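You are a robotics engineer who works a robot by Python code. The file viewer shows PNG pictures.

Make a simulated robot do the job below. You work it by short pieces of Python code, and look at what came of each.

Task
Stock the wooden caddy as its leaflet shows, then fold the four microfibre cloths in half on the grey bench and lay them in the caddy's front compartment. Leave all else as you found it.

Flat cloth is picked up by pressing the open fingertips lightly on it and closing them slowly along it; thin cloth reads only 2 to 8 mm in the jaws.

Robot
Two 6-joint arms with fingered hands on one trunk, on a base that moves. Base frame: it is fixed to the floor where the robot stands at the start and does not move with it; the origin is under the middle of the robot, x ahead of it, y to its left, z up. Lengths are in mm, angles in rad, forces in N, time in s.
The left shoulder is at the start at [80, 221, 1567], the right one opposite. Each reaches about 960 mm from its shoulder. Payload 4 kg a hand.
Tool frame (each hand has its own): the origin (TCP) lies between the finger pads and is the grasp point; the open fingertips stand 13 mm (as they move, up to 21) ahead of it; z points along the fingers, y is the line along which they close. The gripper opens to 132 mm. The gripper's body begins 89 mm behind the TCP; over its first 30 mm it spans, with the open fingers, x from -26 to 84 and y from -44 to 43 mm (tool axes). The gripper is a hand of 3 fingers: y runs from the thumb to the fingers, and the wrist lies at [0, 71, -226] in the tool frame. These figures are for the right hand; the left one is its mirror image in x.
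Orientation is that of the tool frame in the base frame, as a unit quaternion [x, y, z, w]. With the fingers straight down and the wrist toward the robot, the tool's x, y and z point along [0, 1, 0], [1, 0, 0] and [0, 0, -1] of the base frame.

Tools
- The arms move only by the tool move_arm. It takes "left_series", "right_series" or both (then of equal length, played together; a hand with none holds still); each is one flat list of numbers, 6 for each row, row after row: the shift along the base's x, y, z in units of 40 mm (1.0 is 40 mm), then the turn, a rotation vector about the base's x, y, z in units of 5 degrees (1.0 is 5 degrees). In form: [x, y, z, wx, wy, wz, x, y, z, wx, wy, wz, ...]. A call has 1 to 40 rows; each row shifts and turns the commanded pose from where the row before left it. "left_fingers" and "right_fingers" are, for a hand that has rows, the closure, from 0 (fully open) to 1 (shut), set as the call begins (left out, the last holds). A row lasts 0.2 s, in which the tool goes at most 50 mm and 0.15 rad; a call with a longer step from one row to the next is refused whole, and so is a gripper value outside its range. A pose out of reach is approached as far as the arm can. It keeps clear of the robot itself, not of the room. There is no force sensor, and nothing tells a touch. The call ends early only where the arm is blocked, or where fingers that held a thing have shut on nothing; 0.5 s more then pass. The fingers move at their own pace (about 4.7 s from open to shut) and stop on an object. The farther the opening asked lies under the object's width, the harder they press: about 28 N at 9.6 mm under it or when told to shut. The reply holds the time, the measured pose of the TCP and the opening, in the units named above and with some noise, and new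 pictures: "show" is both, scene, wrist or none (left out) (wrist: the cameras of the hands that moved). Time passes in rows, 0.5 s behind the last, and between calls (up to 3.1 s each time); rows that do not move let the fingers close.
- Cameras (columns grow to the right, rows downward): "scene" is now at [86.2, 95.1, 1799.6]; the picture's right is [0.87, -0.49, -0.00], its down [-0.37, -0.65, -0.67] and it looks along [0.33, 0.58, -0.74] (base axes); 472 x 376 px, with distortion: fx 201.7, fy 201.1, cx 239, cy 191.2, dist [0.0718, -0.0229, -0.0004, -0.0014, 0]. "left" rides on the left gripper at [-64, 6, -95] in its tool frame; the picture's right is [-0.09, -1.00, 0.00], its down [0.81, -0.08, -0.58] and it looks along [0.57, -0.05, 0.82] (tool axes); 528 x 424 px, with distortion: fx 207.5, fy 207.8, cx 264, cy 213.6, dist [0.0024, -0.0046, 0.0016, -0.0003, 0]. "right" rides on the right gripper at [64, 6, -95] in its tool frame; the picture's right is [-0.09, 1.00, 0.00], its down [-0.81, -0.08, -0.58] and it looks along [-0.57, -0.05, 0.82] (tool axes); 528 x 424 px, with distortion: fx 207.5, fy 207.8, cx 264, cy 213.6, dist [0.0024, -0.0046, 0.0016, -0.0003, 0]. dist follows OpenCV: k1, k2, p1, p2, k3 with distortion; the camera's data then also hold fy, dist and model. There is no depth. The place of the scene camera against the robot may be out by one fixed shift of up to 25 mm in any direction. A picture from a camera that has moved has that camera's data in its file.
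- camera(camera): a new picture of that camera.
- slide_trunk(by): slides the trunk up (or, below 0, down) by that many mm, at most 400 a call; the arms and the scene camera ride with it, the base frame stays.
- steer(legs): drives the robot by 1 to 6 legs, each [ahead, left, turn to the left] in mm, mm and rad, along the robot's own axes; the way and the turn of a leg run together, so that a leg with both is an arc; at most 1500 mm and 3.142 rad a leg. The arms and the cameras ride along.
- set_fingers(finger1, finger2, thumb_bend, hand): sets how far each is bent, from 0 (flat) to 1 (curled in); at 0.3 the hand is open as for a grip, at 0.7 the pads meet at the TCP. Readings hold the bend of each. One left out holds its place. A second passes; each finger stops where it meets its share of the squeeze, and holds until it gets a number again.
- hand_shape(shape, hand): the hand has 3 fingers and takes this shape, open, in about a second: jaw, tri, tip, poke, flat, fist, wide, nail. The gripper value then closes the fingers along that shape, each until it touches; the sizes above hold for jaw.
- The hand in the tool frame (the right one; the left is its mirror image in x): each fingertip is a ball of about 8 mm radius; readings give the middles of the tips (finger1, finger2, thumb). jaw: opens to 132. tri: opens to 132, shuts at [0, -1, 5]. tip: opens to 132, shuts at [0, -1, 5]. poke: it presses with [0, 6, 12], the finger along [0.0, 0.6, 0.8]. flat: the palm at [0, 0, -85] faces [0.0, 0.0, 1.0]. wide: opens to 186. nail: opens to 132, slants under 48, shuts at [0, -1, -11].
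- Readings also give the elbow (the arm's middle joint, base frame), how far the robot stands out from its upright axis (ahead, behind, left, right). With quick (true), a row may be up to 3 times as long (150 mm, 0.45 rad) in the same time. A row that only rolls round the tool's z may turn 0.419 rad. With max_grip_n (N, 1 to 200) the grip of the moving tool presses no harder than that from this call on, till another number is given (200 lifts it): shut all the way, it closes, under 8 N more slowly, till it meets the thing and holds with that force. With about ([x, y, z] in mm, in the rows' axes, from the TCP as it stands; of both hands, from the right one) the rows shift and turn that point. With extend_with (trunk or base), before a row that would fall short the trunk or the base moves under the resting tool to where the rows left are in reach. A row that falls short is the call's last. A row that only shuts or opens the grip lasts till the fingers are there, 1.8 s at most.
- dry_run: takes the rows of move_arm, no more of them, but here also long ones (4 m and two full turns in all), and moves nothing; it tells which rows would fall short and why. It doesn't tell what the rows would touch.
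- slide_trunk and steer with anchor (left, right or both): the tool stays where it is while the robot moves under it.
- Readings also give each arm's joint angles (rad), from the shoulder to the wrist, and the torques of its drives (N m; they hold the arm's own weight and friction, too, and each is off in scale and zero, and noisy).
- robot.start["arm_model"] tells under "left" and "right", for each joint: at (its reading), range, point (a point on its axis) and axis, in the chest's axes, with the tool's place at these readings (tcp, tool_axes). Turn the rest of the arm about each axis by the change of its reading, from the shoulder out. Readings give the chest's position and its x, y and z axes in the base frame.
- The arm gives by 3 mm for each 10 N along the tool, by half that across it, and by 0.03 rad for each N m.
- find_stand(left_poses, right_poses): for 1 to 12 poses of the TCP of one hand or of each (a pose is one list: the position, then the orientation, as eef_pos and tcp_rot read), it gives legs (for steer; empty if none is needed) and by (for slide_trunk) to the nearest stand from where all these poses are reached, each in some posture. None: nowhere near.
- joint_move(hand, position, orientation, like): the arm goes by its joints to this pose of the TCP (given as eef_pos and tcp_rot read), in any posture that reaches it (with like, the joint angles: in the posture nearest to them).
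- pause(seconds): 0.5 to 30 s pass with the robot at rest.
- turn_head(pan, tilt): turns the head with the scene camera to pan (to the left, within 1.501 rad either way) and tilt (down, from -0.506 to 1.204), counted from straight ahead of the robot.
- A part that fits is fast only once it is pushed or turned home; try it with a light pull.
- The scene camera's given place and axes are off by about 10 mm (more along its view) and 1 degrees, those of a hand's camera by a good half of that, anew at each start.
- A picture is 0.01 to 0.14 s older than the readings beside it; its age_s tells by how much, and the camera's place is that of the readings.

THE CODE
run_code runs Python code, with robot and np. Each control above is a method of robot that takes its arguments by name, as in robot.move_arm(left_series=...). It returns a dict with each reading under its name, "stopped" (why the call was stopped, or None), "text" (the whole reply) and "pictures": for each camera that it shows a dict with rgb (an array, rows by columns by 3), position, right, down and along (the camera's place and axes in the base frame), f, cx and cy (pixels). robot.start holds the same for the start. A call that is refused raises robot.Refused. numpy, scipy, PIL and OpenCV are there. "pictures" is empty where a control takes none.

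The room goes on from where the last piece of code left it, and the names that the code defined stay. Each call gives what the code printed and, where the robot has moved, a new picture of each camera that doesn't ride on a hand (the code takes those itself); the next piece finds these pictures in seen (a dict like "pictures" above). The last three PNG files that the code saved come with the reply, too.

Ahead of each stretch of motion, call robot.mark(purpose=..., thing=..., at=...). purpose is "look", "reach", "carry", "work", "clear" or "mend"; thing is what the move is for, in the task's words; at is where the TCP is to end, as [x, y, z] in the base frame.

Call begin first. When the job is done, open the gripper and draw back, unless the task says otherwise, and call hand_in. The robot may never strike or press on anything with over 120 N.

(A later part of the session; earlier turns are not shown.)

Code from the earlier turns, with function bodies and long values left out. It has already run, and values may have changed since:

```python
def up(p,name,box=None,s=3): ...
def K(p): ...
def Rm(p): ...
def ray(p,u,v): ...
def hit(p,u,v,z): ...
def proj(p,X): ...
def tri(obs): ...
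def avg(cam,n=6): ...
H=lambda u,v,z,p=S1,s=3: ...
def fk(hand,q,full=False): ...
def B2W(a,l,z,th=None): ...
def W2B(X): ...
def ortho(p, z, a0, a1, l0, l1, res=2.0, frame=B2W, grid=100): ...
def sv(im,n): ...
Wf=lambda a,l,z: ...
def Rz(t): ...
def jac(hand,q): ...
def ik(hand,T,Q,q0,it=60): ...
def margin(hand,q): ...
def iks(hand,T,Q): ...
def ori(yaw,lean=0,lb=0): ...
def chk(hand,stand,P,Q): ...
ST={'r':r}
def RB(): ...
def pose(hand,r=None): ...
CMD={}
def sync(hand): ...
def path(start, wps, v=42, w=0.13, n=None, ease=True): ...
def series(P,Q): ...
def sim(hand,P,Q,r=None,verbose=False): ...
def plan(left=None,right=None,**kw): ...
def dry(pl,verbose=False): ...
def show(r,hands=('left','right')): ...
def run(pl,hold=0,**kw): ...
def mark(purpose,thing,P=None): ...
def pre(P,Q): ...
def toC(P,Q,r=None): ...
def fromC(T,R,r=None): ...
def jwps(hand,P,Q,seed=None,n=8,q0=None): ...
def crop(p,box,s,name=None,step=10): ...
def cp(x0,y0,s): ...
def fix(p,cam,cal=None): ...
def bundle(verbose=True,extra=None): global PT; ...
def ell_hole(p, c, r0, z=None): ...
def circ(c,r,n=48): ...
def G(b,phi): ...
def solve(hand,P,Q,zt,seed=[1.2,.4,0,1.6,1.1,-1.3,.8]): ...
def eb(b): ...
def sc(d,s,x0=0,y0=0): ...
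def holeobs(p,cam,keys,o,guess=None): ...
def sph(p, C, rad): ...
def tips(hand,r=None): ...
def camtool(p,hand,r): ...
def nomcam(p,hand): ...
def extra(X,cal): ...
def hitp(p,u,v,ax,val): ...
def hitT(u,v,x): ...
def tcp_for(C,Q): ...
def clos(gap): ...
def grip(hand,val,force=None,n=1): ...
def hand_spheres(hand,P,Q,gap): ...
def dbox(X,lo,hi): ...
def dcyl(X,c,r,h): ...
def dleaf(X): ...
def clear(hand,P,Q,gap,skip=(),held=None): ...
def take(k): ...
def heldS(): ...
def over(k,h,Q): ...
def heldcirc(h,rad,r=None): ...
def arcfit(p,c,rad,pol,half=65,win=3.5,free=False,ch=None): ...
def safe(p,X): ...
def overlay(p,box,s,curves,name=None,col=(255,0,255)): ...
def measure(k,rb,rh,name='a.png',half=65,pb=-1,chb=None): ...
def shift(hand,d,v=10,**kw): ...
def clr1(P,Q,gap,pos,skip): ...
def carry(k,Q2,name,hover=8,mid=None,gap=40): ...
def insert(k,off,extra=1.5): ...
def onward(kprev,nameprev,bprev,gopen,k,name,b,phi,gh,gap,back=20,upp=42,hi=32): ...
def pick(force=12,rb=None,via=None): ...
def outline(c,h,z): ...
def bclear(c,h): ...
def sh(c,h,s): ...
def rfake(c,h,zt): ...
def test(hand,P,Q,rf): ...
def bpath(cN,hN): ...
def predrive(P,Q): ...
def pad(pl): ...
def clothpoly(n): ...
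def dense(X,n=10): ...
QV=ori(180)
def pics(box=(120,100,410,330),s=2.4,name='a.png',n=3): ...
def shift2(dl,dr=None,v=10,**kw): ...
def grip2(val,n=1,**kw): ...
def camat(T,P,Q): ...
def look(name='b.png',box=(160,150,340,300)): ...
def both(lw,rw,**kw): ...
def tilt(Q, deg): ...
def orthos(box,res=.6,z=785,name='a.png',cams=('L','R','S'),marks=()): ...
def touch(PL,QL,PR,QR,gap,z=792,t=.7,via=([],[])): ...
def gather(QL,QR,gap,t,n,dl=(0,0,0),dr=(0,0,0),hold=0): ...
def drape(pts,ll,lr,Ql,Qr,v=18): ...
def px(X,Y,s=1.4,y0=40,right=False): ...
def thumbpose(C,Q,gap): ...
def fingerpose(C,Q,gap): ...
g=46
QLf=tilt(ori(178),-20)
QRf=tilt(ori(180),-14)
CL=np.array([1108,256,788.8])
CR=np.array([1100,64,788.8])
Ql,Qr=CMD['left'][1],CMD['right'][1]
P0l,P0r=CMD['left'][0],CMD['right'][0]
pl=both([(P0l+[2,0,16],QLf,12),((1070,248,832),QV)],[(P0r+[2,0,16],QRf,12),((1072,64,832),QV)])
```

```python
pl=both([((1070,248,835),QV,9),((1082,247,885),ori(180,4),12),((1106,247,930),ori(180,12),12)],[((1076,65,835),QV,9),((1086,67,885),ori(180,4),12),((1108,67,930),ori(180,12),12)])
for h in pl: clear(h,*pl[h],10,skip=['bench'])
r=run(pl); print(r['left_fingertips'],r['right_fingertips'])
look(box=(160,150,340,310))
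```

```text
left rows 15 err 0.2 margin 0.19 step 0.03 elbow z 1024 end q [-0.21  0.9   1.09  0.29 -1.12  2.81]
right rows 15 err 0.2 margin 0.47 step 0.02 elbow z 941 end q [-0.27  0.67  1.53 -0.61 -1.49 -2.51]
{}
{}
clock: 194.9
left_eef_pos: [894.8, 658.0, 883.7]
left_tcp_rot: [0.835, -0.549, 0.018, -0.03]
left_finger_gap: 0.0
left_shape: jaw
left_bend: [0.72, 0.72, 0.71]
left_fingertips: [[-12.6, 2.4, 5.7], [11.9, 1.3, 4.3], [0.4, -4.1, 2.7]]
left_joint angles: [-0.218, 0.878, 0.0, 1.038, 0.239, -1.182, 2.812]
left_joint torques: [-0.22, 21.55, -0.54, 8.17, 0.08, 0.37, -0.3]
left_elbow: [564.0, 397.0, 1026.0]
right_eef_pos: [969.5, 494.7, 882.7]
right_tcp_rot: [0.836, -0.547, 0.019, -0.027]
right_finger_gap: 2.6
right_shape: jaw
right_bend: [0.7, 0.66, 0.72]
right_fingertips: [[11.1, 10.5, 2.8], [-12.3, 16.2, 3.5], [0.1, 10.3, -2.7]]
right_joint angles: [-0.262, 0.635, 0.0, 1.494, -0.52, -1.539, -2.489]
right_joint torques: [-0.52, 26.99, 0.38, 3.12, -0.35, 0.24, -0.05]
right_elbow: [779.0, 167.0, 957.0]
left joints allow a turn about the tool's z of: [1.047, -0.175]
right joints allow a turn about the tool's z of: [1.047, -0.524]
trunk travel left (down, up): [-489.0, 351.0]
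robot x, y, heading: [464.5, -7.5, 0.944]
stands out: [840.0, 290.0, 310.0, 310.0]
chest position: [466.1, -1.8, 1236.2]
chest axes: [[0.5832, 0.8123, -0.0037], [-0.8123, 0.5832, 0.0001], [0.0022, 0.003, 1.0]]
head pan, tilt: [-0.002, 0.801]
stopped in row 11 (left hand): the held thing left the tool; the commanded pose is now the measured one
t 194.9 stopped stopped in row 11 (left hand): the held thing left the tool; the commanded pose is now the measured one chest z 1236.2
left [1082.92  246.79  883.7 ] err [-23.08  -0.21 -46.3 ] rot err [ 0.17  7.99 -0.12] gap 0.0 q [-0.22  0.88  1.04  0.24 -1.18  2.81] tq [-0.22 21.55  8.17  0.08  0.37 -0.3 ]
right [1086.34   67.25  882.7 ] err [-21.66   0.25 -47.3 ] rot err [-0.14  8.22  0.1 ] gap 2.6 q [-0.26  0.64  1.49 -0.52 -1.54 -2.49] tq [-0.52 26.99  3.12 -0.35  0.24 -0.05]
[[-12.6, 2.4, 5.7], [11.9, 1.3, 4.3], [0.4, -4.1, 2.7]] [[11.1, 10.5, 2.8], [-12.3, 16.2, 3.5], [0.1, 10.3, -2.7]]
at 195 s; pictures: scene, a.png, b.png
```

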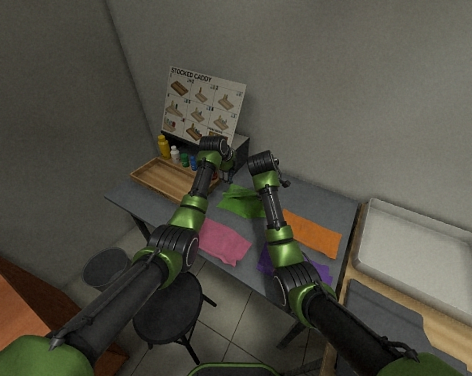

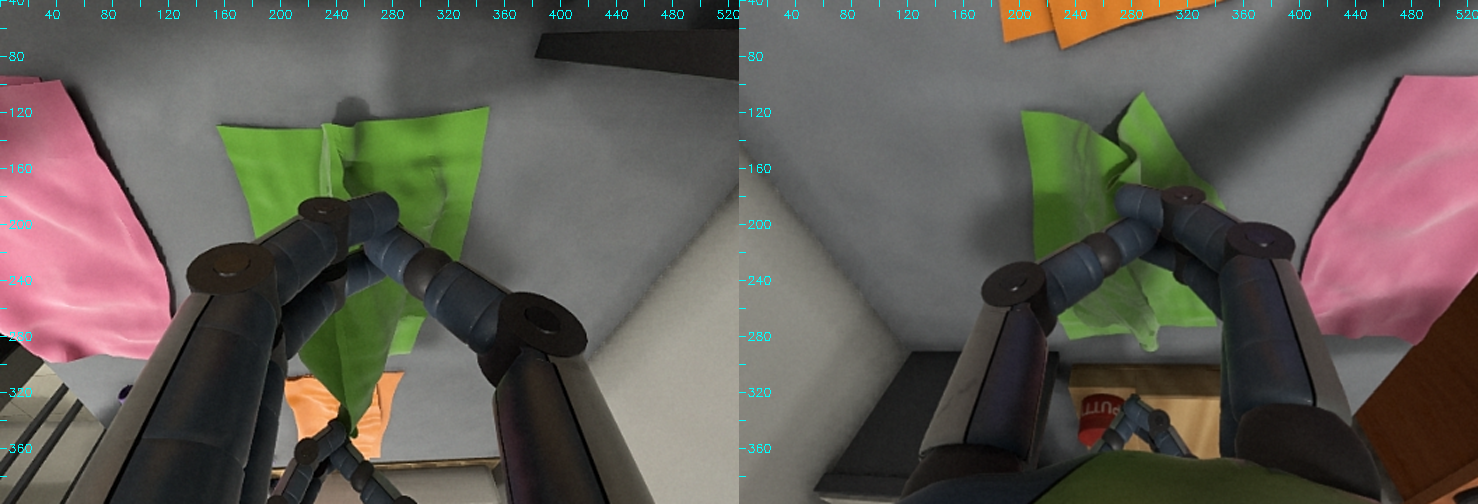

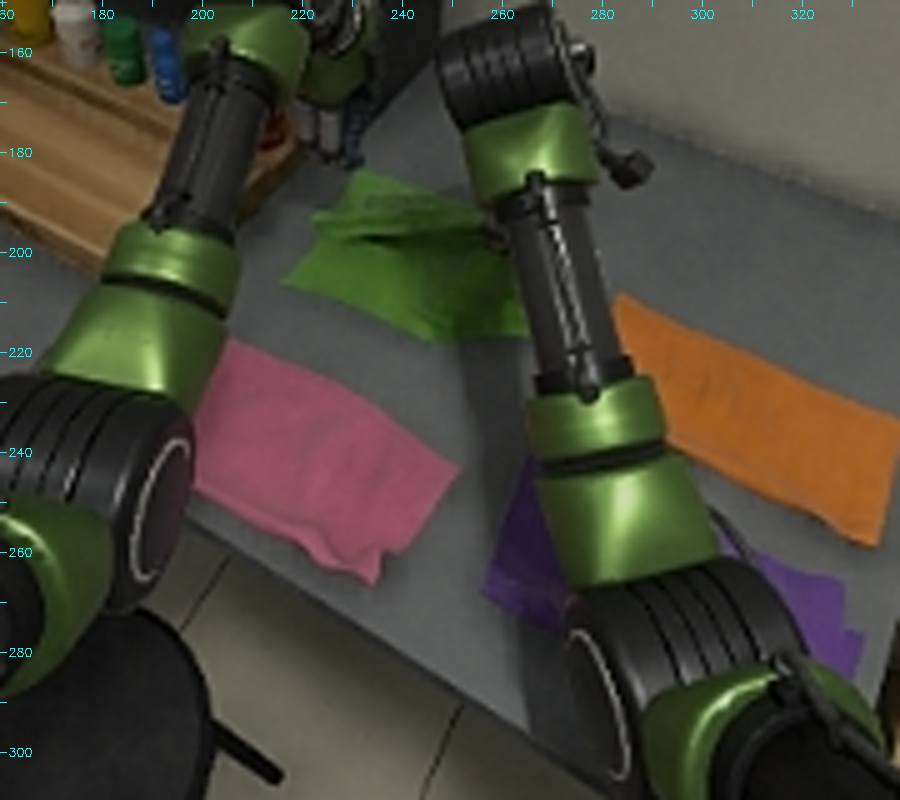

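```python
sync('left');sync('right')
look('b.png',None) if False else None
```

```text
at 195 s; pictures: none, as the robot has not moved
```

```python
look('b.png',(160,130,360,300))
orthos((950,1200,0,330),res=.5,z=790,name='c.png')
for h in('left','right'): print(pose(h)[0].round(1), tips(h).round(1))
```

```text
[1082.9  246.8  883.7] [[1081.   259.4  877.9]
 [1081.9  234.9  879.3]
 [1087.2  246.4  881.3]]
[1086.3   67.2  882.7] [[1076.1   56.1  879.2]
 [1070.4   79.5  878.1]
 [1075.9   67.1  884.7]]
at 195 s; pictures: a.png, b.png, c.png
```

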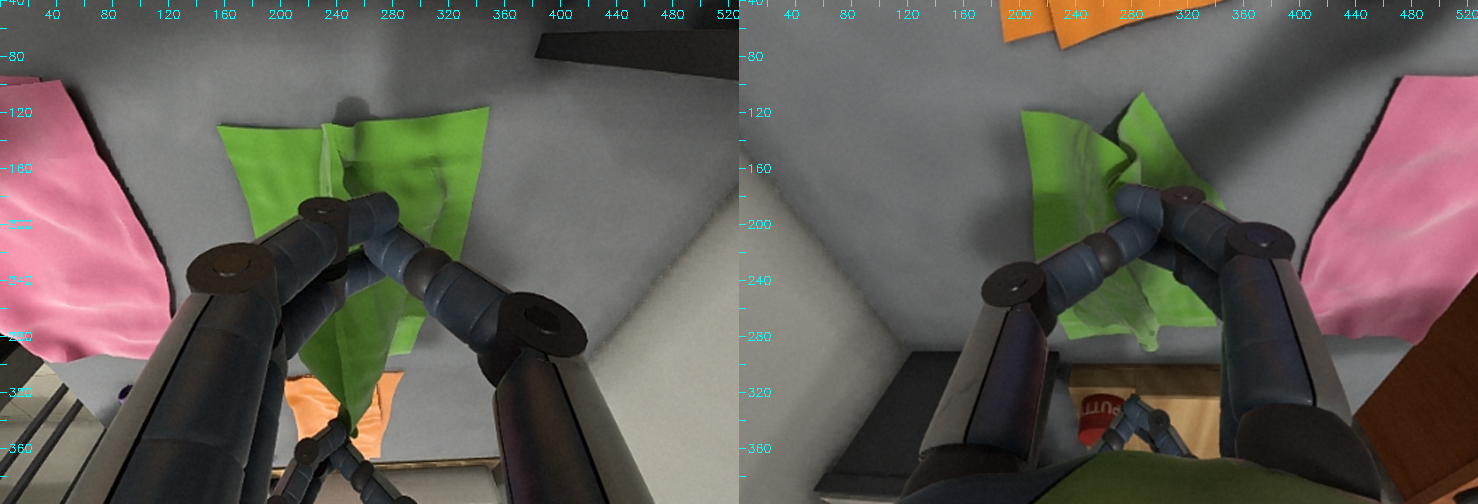

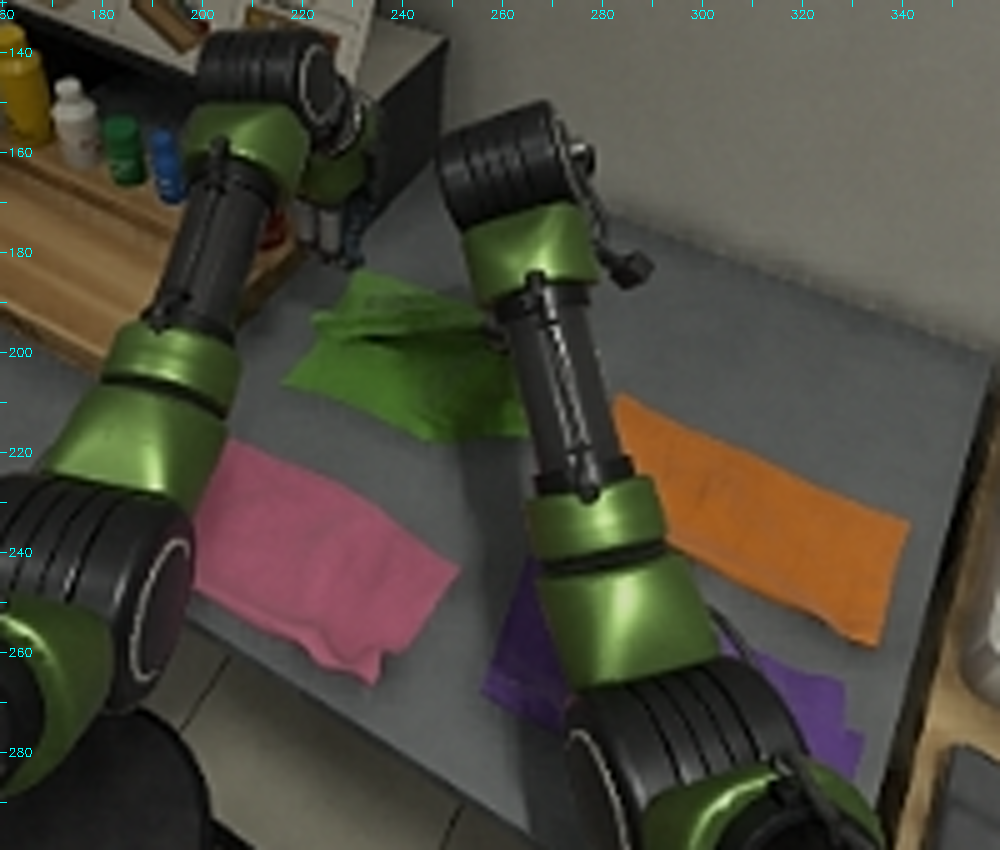

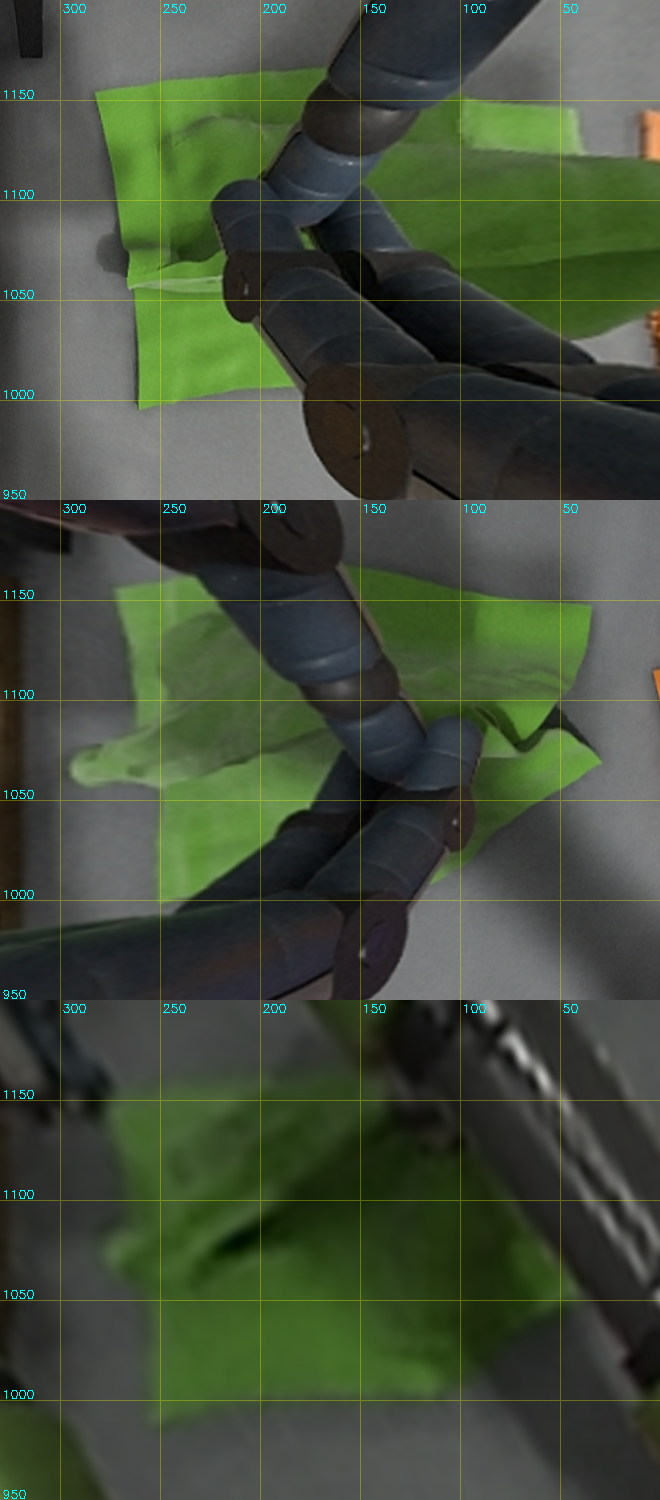

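```python
sv(np.hstack([crop(ST['L'],(190,105,310,225),6),crop(ST['R'],(230,200,350,320),6)]),'a.png')
L=fix(ST['L'],'left');R=fix(ST['R'],'right')
X,res=tri([(L,234,128),(R,293,289)]);print(W2B(X),res)
for uv in [(156,129),(349,116)]: print(W2B(hit(L,*uv,784)))
```

```text
[1063.79  269.72  804.36] [3.52 3.52]
[994.54 259.78 784.  ]
[1156.87  281.83  784.  ]
at 195 s; pictures: a.png
```

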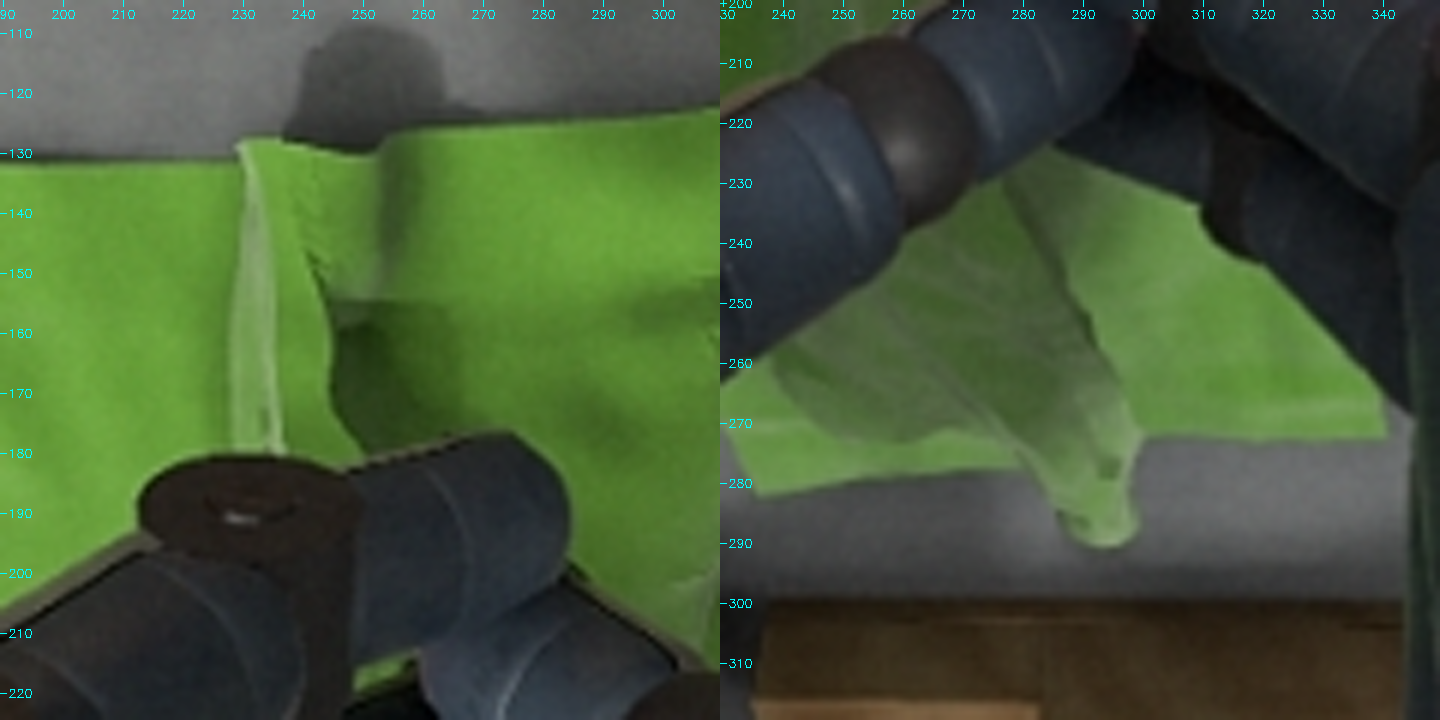

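```python
P=np.array([1078,237,797.5]);Q=ori(182)
pl=plan(left=[(P+[0,2,40],Q,8),(P,Q,8)])
print(len(pl['left'][0]),sim('left',*pl['left'])[0].max(0)); clear('left',*pl['left'],54)
mark('mend','green microfibre cloth',P)
run(pl,left_fingers=clos(54))
print(tips('left').round(1))
pics()
```

```text
left rows 12 err 0.1 margin 0.16 step 0.03 elbow z 1026 end q [-0.24  0.88  0.8   0.2  -1.    2.83]
13 [   0.14    0.2     0.03 1028.42]
{'bench': (1, 12, 'finger')}
t 198.1 stopped None chest z 1236.2
left [1078.08  236.9   797.7 ] err [ 0.08 -0.1   0.2 ] rot err [-0.31 -0.35 -0.17] gap 53.9 q [-0.24  0.86  0.83  0.21 -1.02  2.83] tq [-0.37 21.62  7.88  0.1   0.3  -0.29]
[[1042.7  248.1  791.7]
 [1043.4  224.1  792. ]
 [1113.8  237.5  793.7]]
at 198 s; pictures: scene, a.png
```

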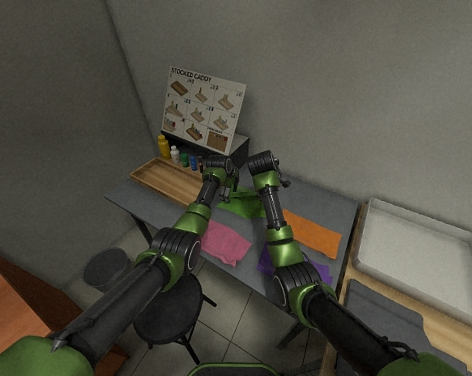

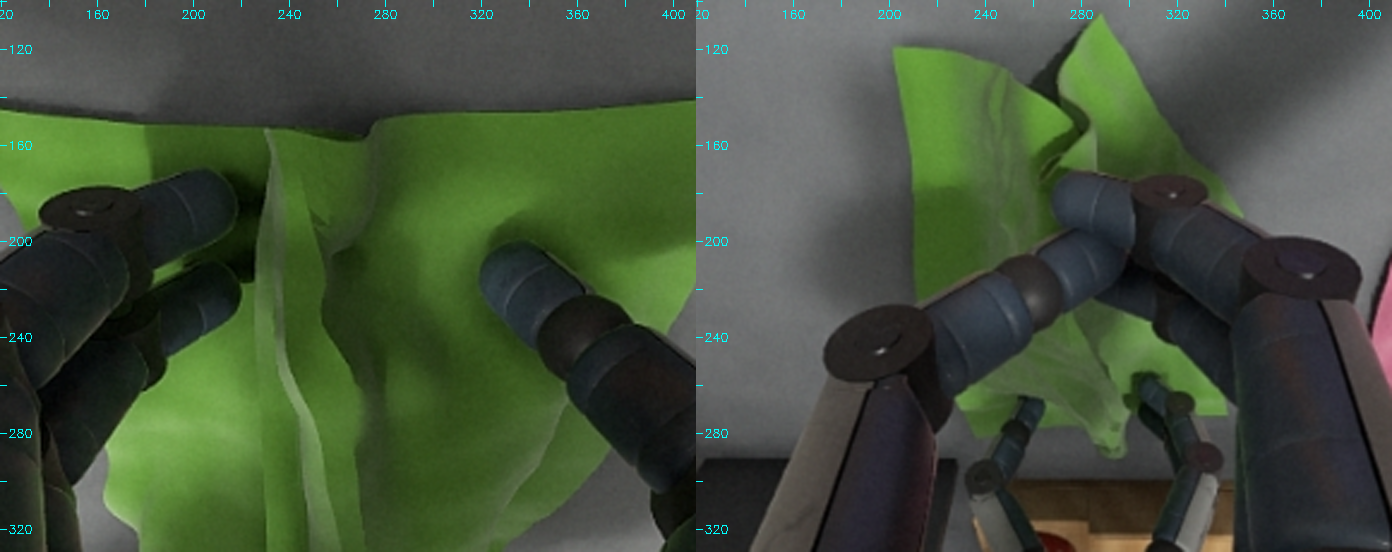

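```python
pl=plan(left=[(CMD['left'][0]+[0,0,3.5],tilt(CMD['left'][1],.7),4)],ease=False)
run(pl,hold=1,left_fingers=1.0,max_grip_n=200)
print(ST['r']['left_fingertips'])
pics()
```

```text
t 199.0 stopped None chest z 1236.2
left [1078.3   236.91  800.7 ] err [ 0.3  -0.09 -0.3 ] rot err [-0.05 -0.19 -0.17] gap 31.4 q [-0.24  0.88  0.82  0.2  -1.03  2.83] tq [ 0.07 22.15  7.92  0.2   0.39 -0.35]
[[-11.7, 24.5, 6.1], [11.9, 24.5, 5.0], [-0.5, -25.5, 3.7]]
at 201 s; pictures: scene, a.png
```

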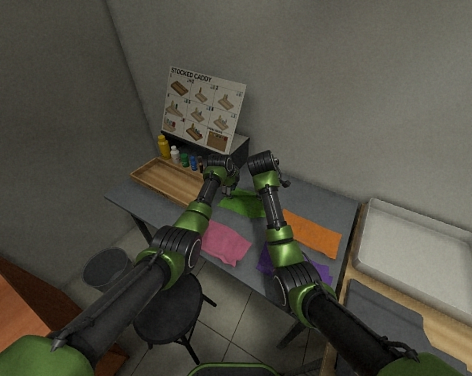

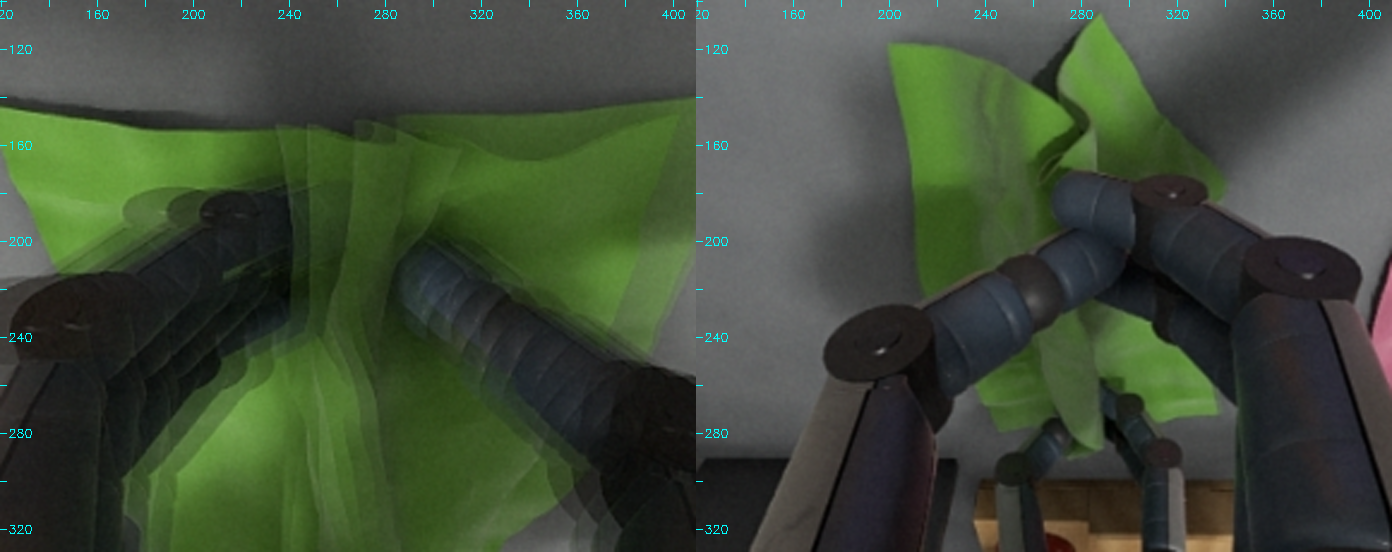

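```python
r=robot.camera(camera='left'); print(r.get('left_gripper_opening'), [k for k in r.keys()])
pics()
```

```text
None ['stopped', 'text', 'taken', 'pictures']
at 201 s; pictures: a.png
```

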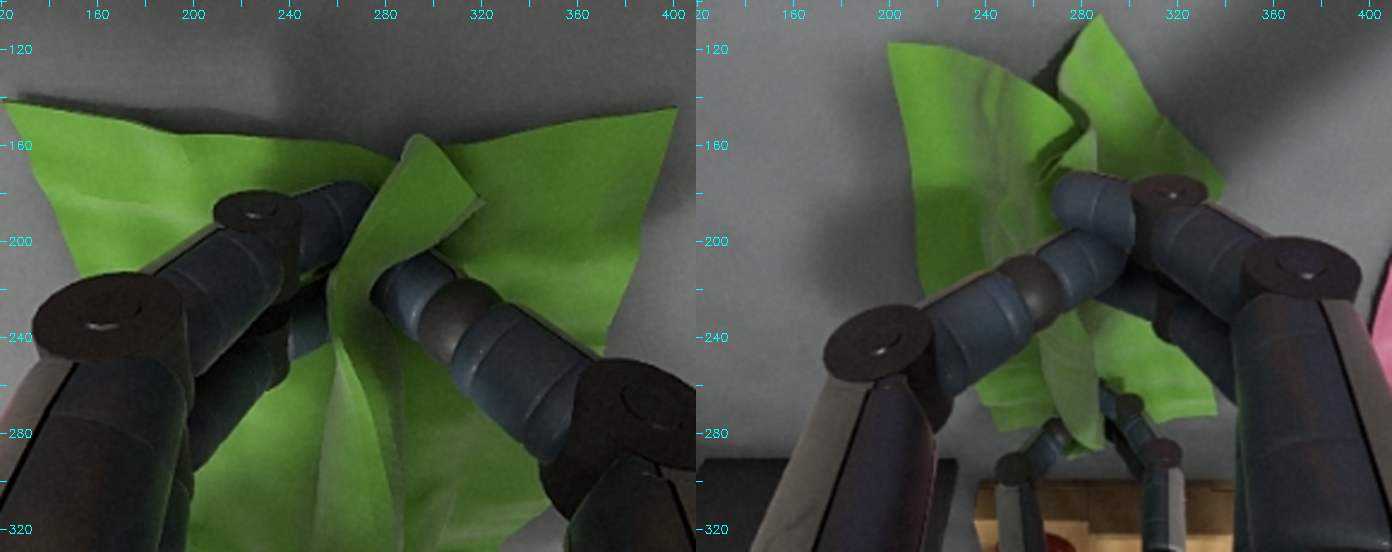

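```python
Ql=ori(182);Qr=CMD['right'][1]
PL=np.array([1092,240,905.]);PR=np.array([1092,68,905.])
pl=both([((1083,238,860),Ql,12),(PL,Ql,12)],[(CMD['right'][0]+[1,0,1],Qr,1),(PR,Qr,6)])
print(np.round(pl['left'][0]),np.round(pl['right'][0]))
mark('work','green microfibre cloth',PL)
run(pl)
look('b.png',(160,130,360,300))
```

```text
left rows 10 err 0.1 margin 0.13 step 0.03 elbow z 1029 end q [-0.24  0.99  0.9   0.18 -1.21  2.87]
right rows 10 err 0.0 margin 0.44 step 0.02 elbow z 958 end q [-0.26  0.68  1.48 -0.52 -1.57 -2.51]
[[1078.  237.  801.]
 [1078.  237.  807.]
 [1079.  237.  819.]
 [1080.  237.  830.]
 [1081.  238.  842.]
 [1082.  238.  853.]
 [1084.  238.  865.]
 [1086.  239.  876.]
 [1088.  239.  888.]
 [1091.  240.  899.]
 [1092.  240.  905.]] [[1086.   67.  883.]
 [1087.   67.  883.]
 [1087.   67.  883.]
 [1087.   67.  884.]
 [1088.   67.  885.]
 [1088.   67.  887.]
 [1089.   67.  890.]
 [1090.   68.  893.]
 [1091.   68.  898.]
 [1092.   68.  902.]
 [1092.   68.  905.]]
t 203.5 stopped None chest z 1236.2
left [1091.92  240.15  904.7 ] err [-0.08  0.15 -0.3 ] rot err [ 0.19  0.13 -0.17] gap 0.0 q [-0.24  0.98  0.92  0.17 -1.22  2.88] tq [-0.08 23.22  7.7   0.16  0.44 -0.35]
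right [1092.19   67.65  905.  ] err [ 0.19 -0.35  0.  ] rot err [-0.1  -0.06 -0.  ] gap 2.6 q [-0.26  0.67  1.5  -0.52 -1.57 -2.51] tq [-0.96 27.85  3.02 -0.15  0.43 -0.1 ]
at 204 s; pictures: scene, a.png, b.png
```

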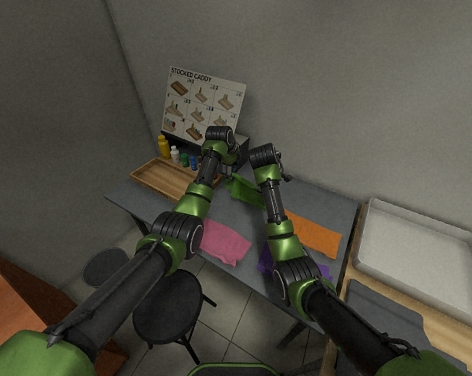

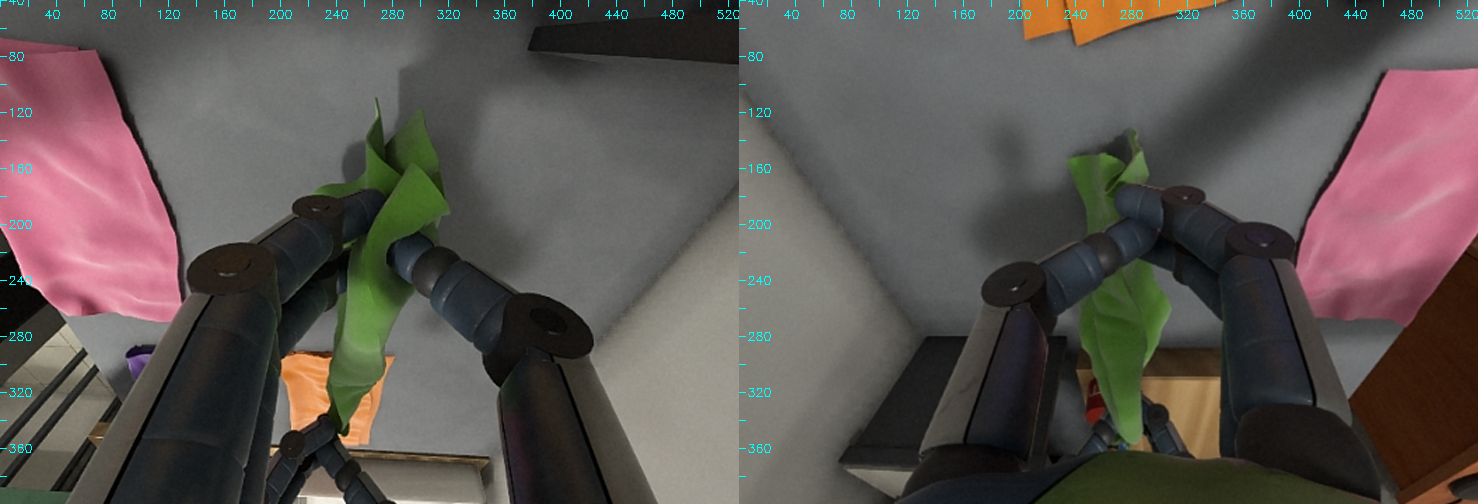

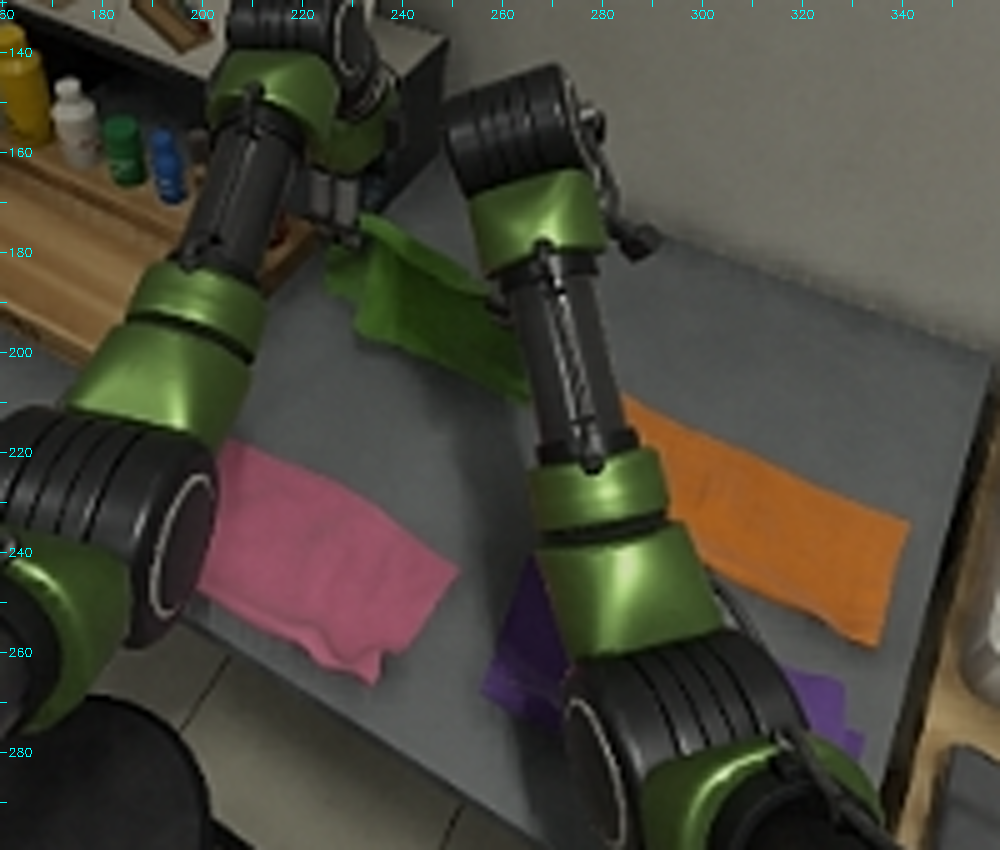

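```python
sv(np.hstack([crop(ST['L'],(200,90,360,370),3.5),crop(ST['R'],(200,90,360,370),3.5)]),'a.png')
```

```text
at 204 s; pictures: a.png
```

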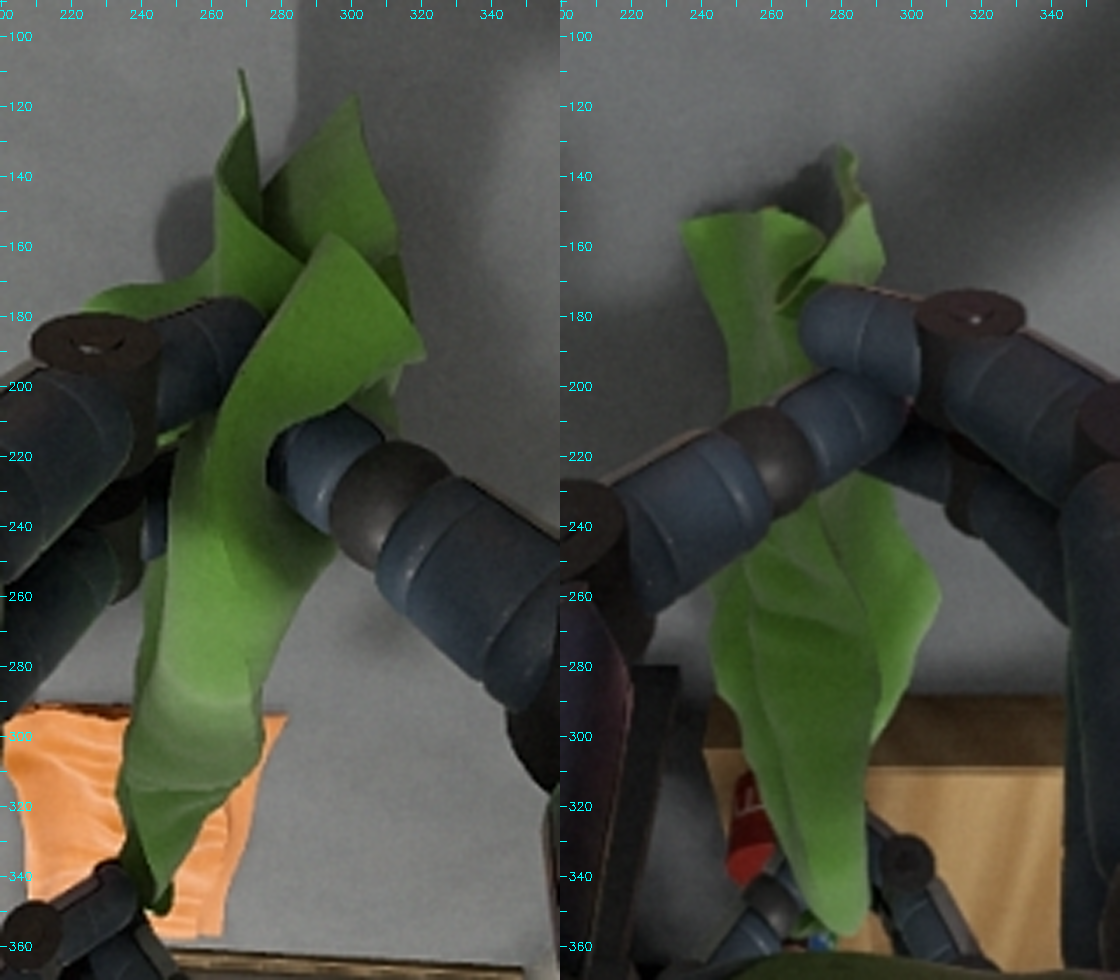

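```python
pl=drape([(1088,908),(1076,898),(1045,868),(1006,832),(974,803)],241,67,Ql,Qr,v=16)
mark('work','green microfibre cloth',(974,241,803))
run(pl)
look('b.png',(160,130,360,300))
orthos((900,1150,0,330),res=.5,z=786,name='c.png')
```

```text
left rows 12 err 0.1 margin 0.13 step 0.07 elbow z 936 end q [-0.17  0.55  1.4   0.22 -1.29  2.82]
right rows 12 err 0.1 margin 0.43 step 0.03 elbow z 901 end q [-0.43  0.38  1.67 -0.61 -1.55 -2.32]
t 206.8 stopped None chest z 1236.2
left [973.89 241.52 802.9 ] err [-0.11  0.52 -0.1 ] rot err [ 0.25  0.03 -0.17] gap 0.0 q [-0.18  0.55  1.42  0.21 -1.29  2.83] tq [ 0.33 17.09  7.34  0.17  0.36 -0.38]
right [973.61  67.29 802.9 ] err [-0.39  0.29 -0.1 ] rot err [-0. -0.  0.] gap 2.4 q [-0.43  0.37  1.68 -0.61 -1.55 -2.33] tq [-1.36 20.86  2.45 -0.23  0.34 -0.08]
at 207 s; pictures: scene, a.png, b.png, c.png
```

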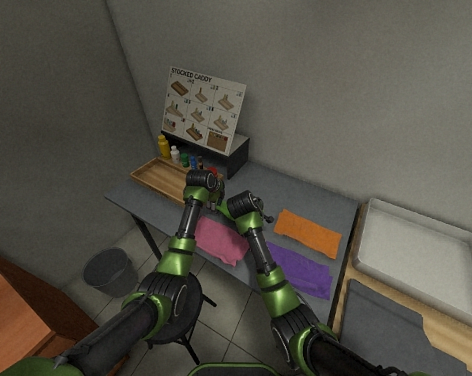

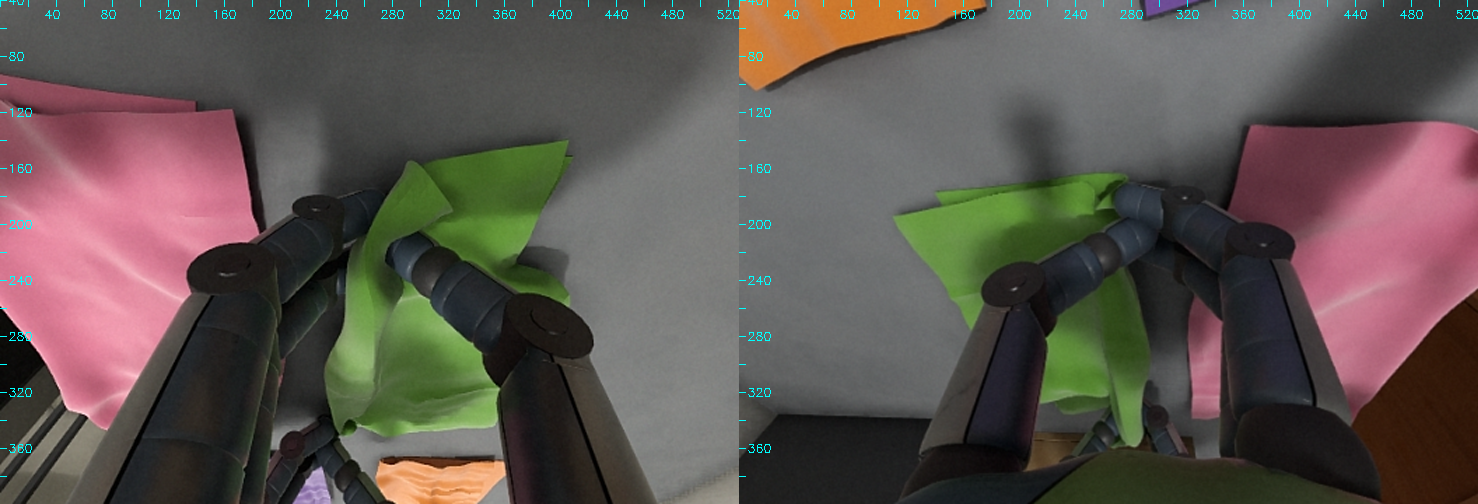

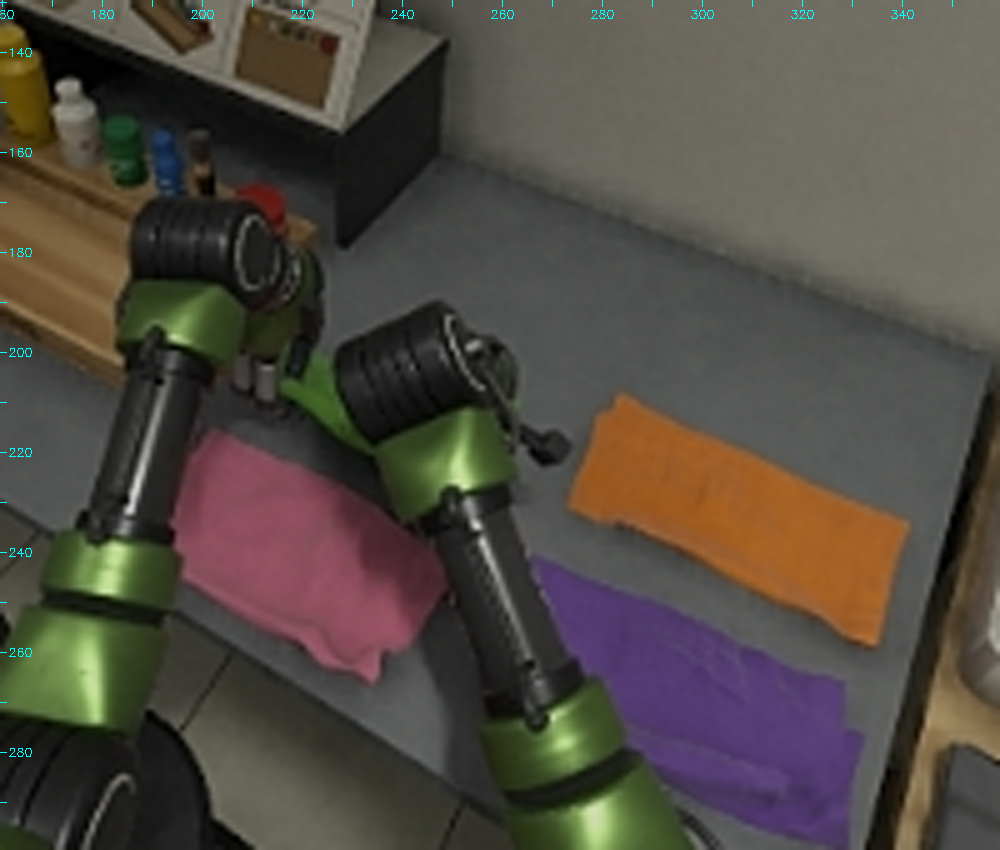

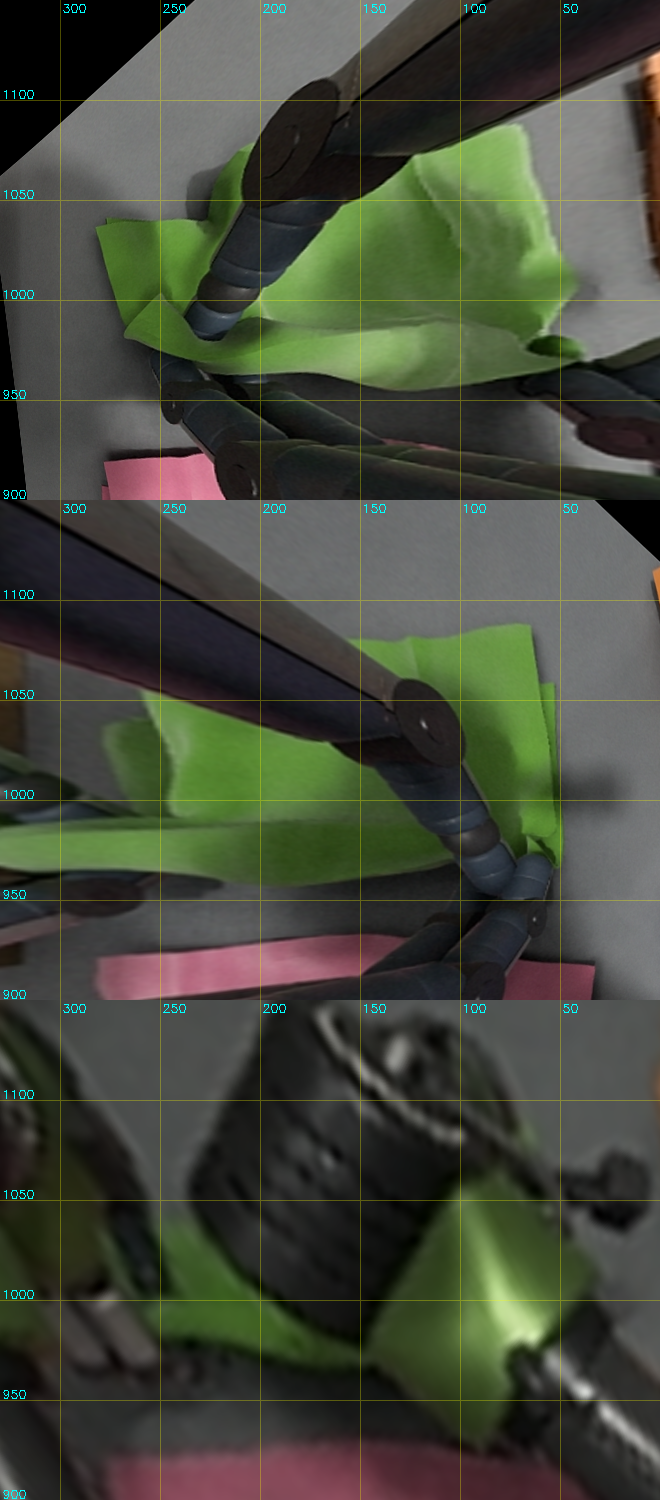

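```python
mark('clear','green microfibre cloth',(936,241,856))
grip2(clos(30))
pl=both([((952,241,824),Ql,9),((936,241,856),Ql,12)],[((966,67,828),Qr,9),((950,67,856),Qr,12)])
run(pl)
look('b.png',(160,130,360,300))
orthos((880,1150,0,330),res=.5,z=786,name='c.png',cams=('L','R'))
```

```text
t 208.0 stopped None chest z 1236.2
left [973.85 241.43 802.8 ] err [-0.15  0.43 -0.2 ] rot err [ 0.09  0.06 -0.17] gap 32.3 q [-0.18  0.55  1.41  0.21 -1.29  2.83] tq [ 0.11 17.22  7.68  0.21  0.39 -0.33]
right [973.7   67.25 803.  ] err [-0.3   0.25 -0.  ] rot err [-0.1  -0.06 -0.  ] gap 29.4 q [-0.43  0.37  1.68 -0.61 -1.55 -2.33] tq [-1.36 20.42  3.27 -0.31  0.34  0.07]
[[-11.8, 23.6, 4.7], [11.5, 23.0, 4.8], [-0.2, -24.7, 4.0]] [[11.8, 23.5, 4.2], [-11.5, 22.5, 4.8], [0.4, -24.0, 4.1]]
left rows 8 err 0.2 margin 0.16 step 0.03 elbow z 928 end q [-0.15  0.51  1.63  0.23 -1.48  2.84]
right rows 8 err 0.1 margin 0.31 step 0.03 elbow z 902 end q [-0.47  0.41  1.79 -0.63 -1.69 -2.39]
t 210.0 stopped None chest z 1236.2
left [934.93 241.44 855.7 ] err [-1.07  0.44 -0.3 ] rot err [ 0.25  0.03 -0.17] gap 32.2 q [-0.15  0.51  1.65  0.22 -1.49  2.85] tq [ 0.37 16.6   7.49  0.2   0.32 -0.31]
right [949.73  67.53 856.  ] err [-0.27  0.53  0.  ] rot err [ 0.06 -0.1   0.  ] gap 29.4 q [-0.47  0.4   1.8  -0.63 -1.7  -2.39] tq [-1.74 21.64  3.11 -0.33  0.3  -0.09]
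at 210 s; pictures: scene, a.png, b.png, c.png
```

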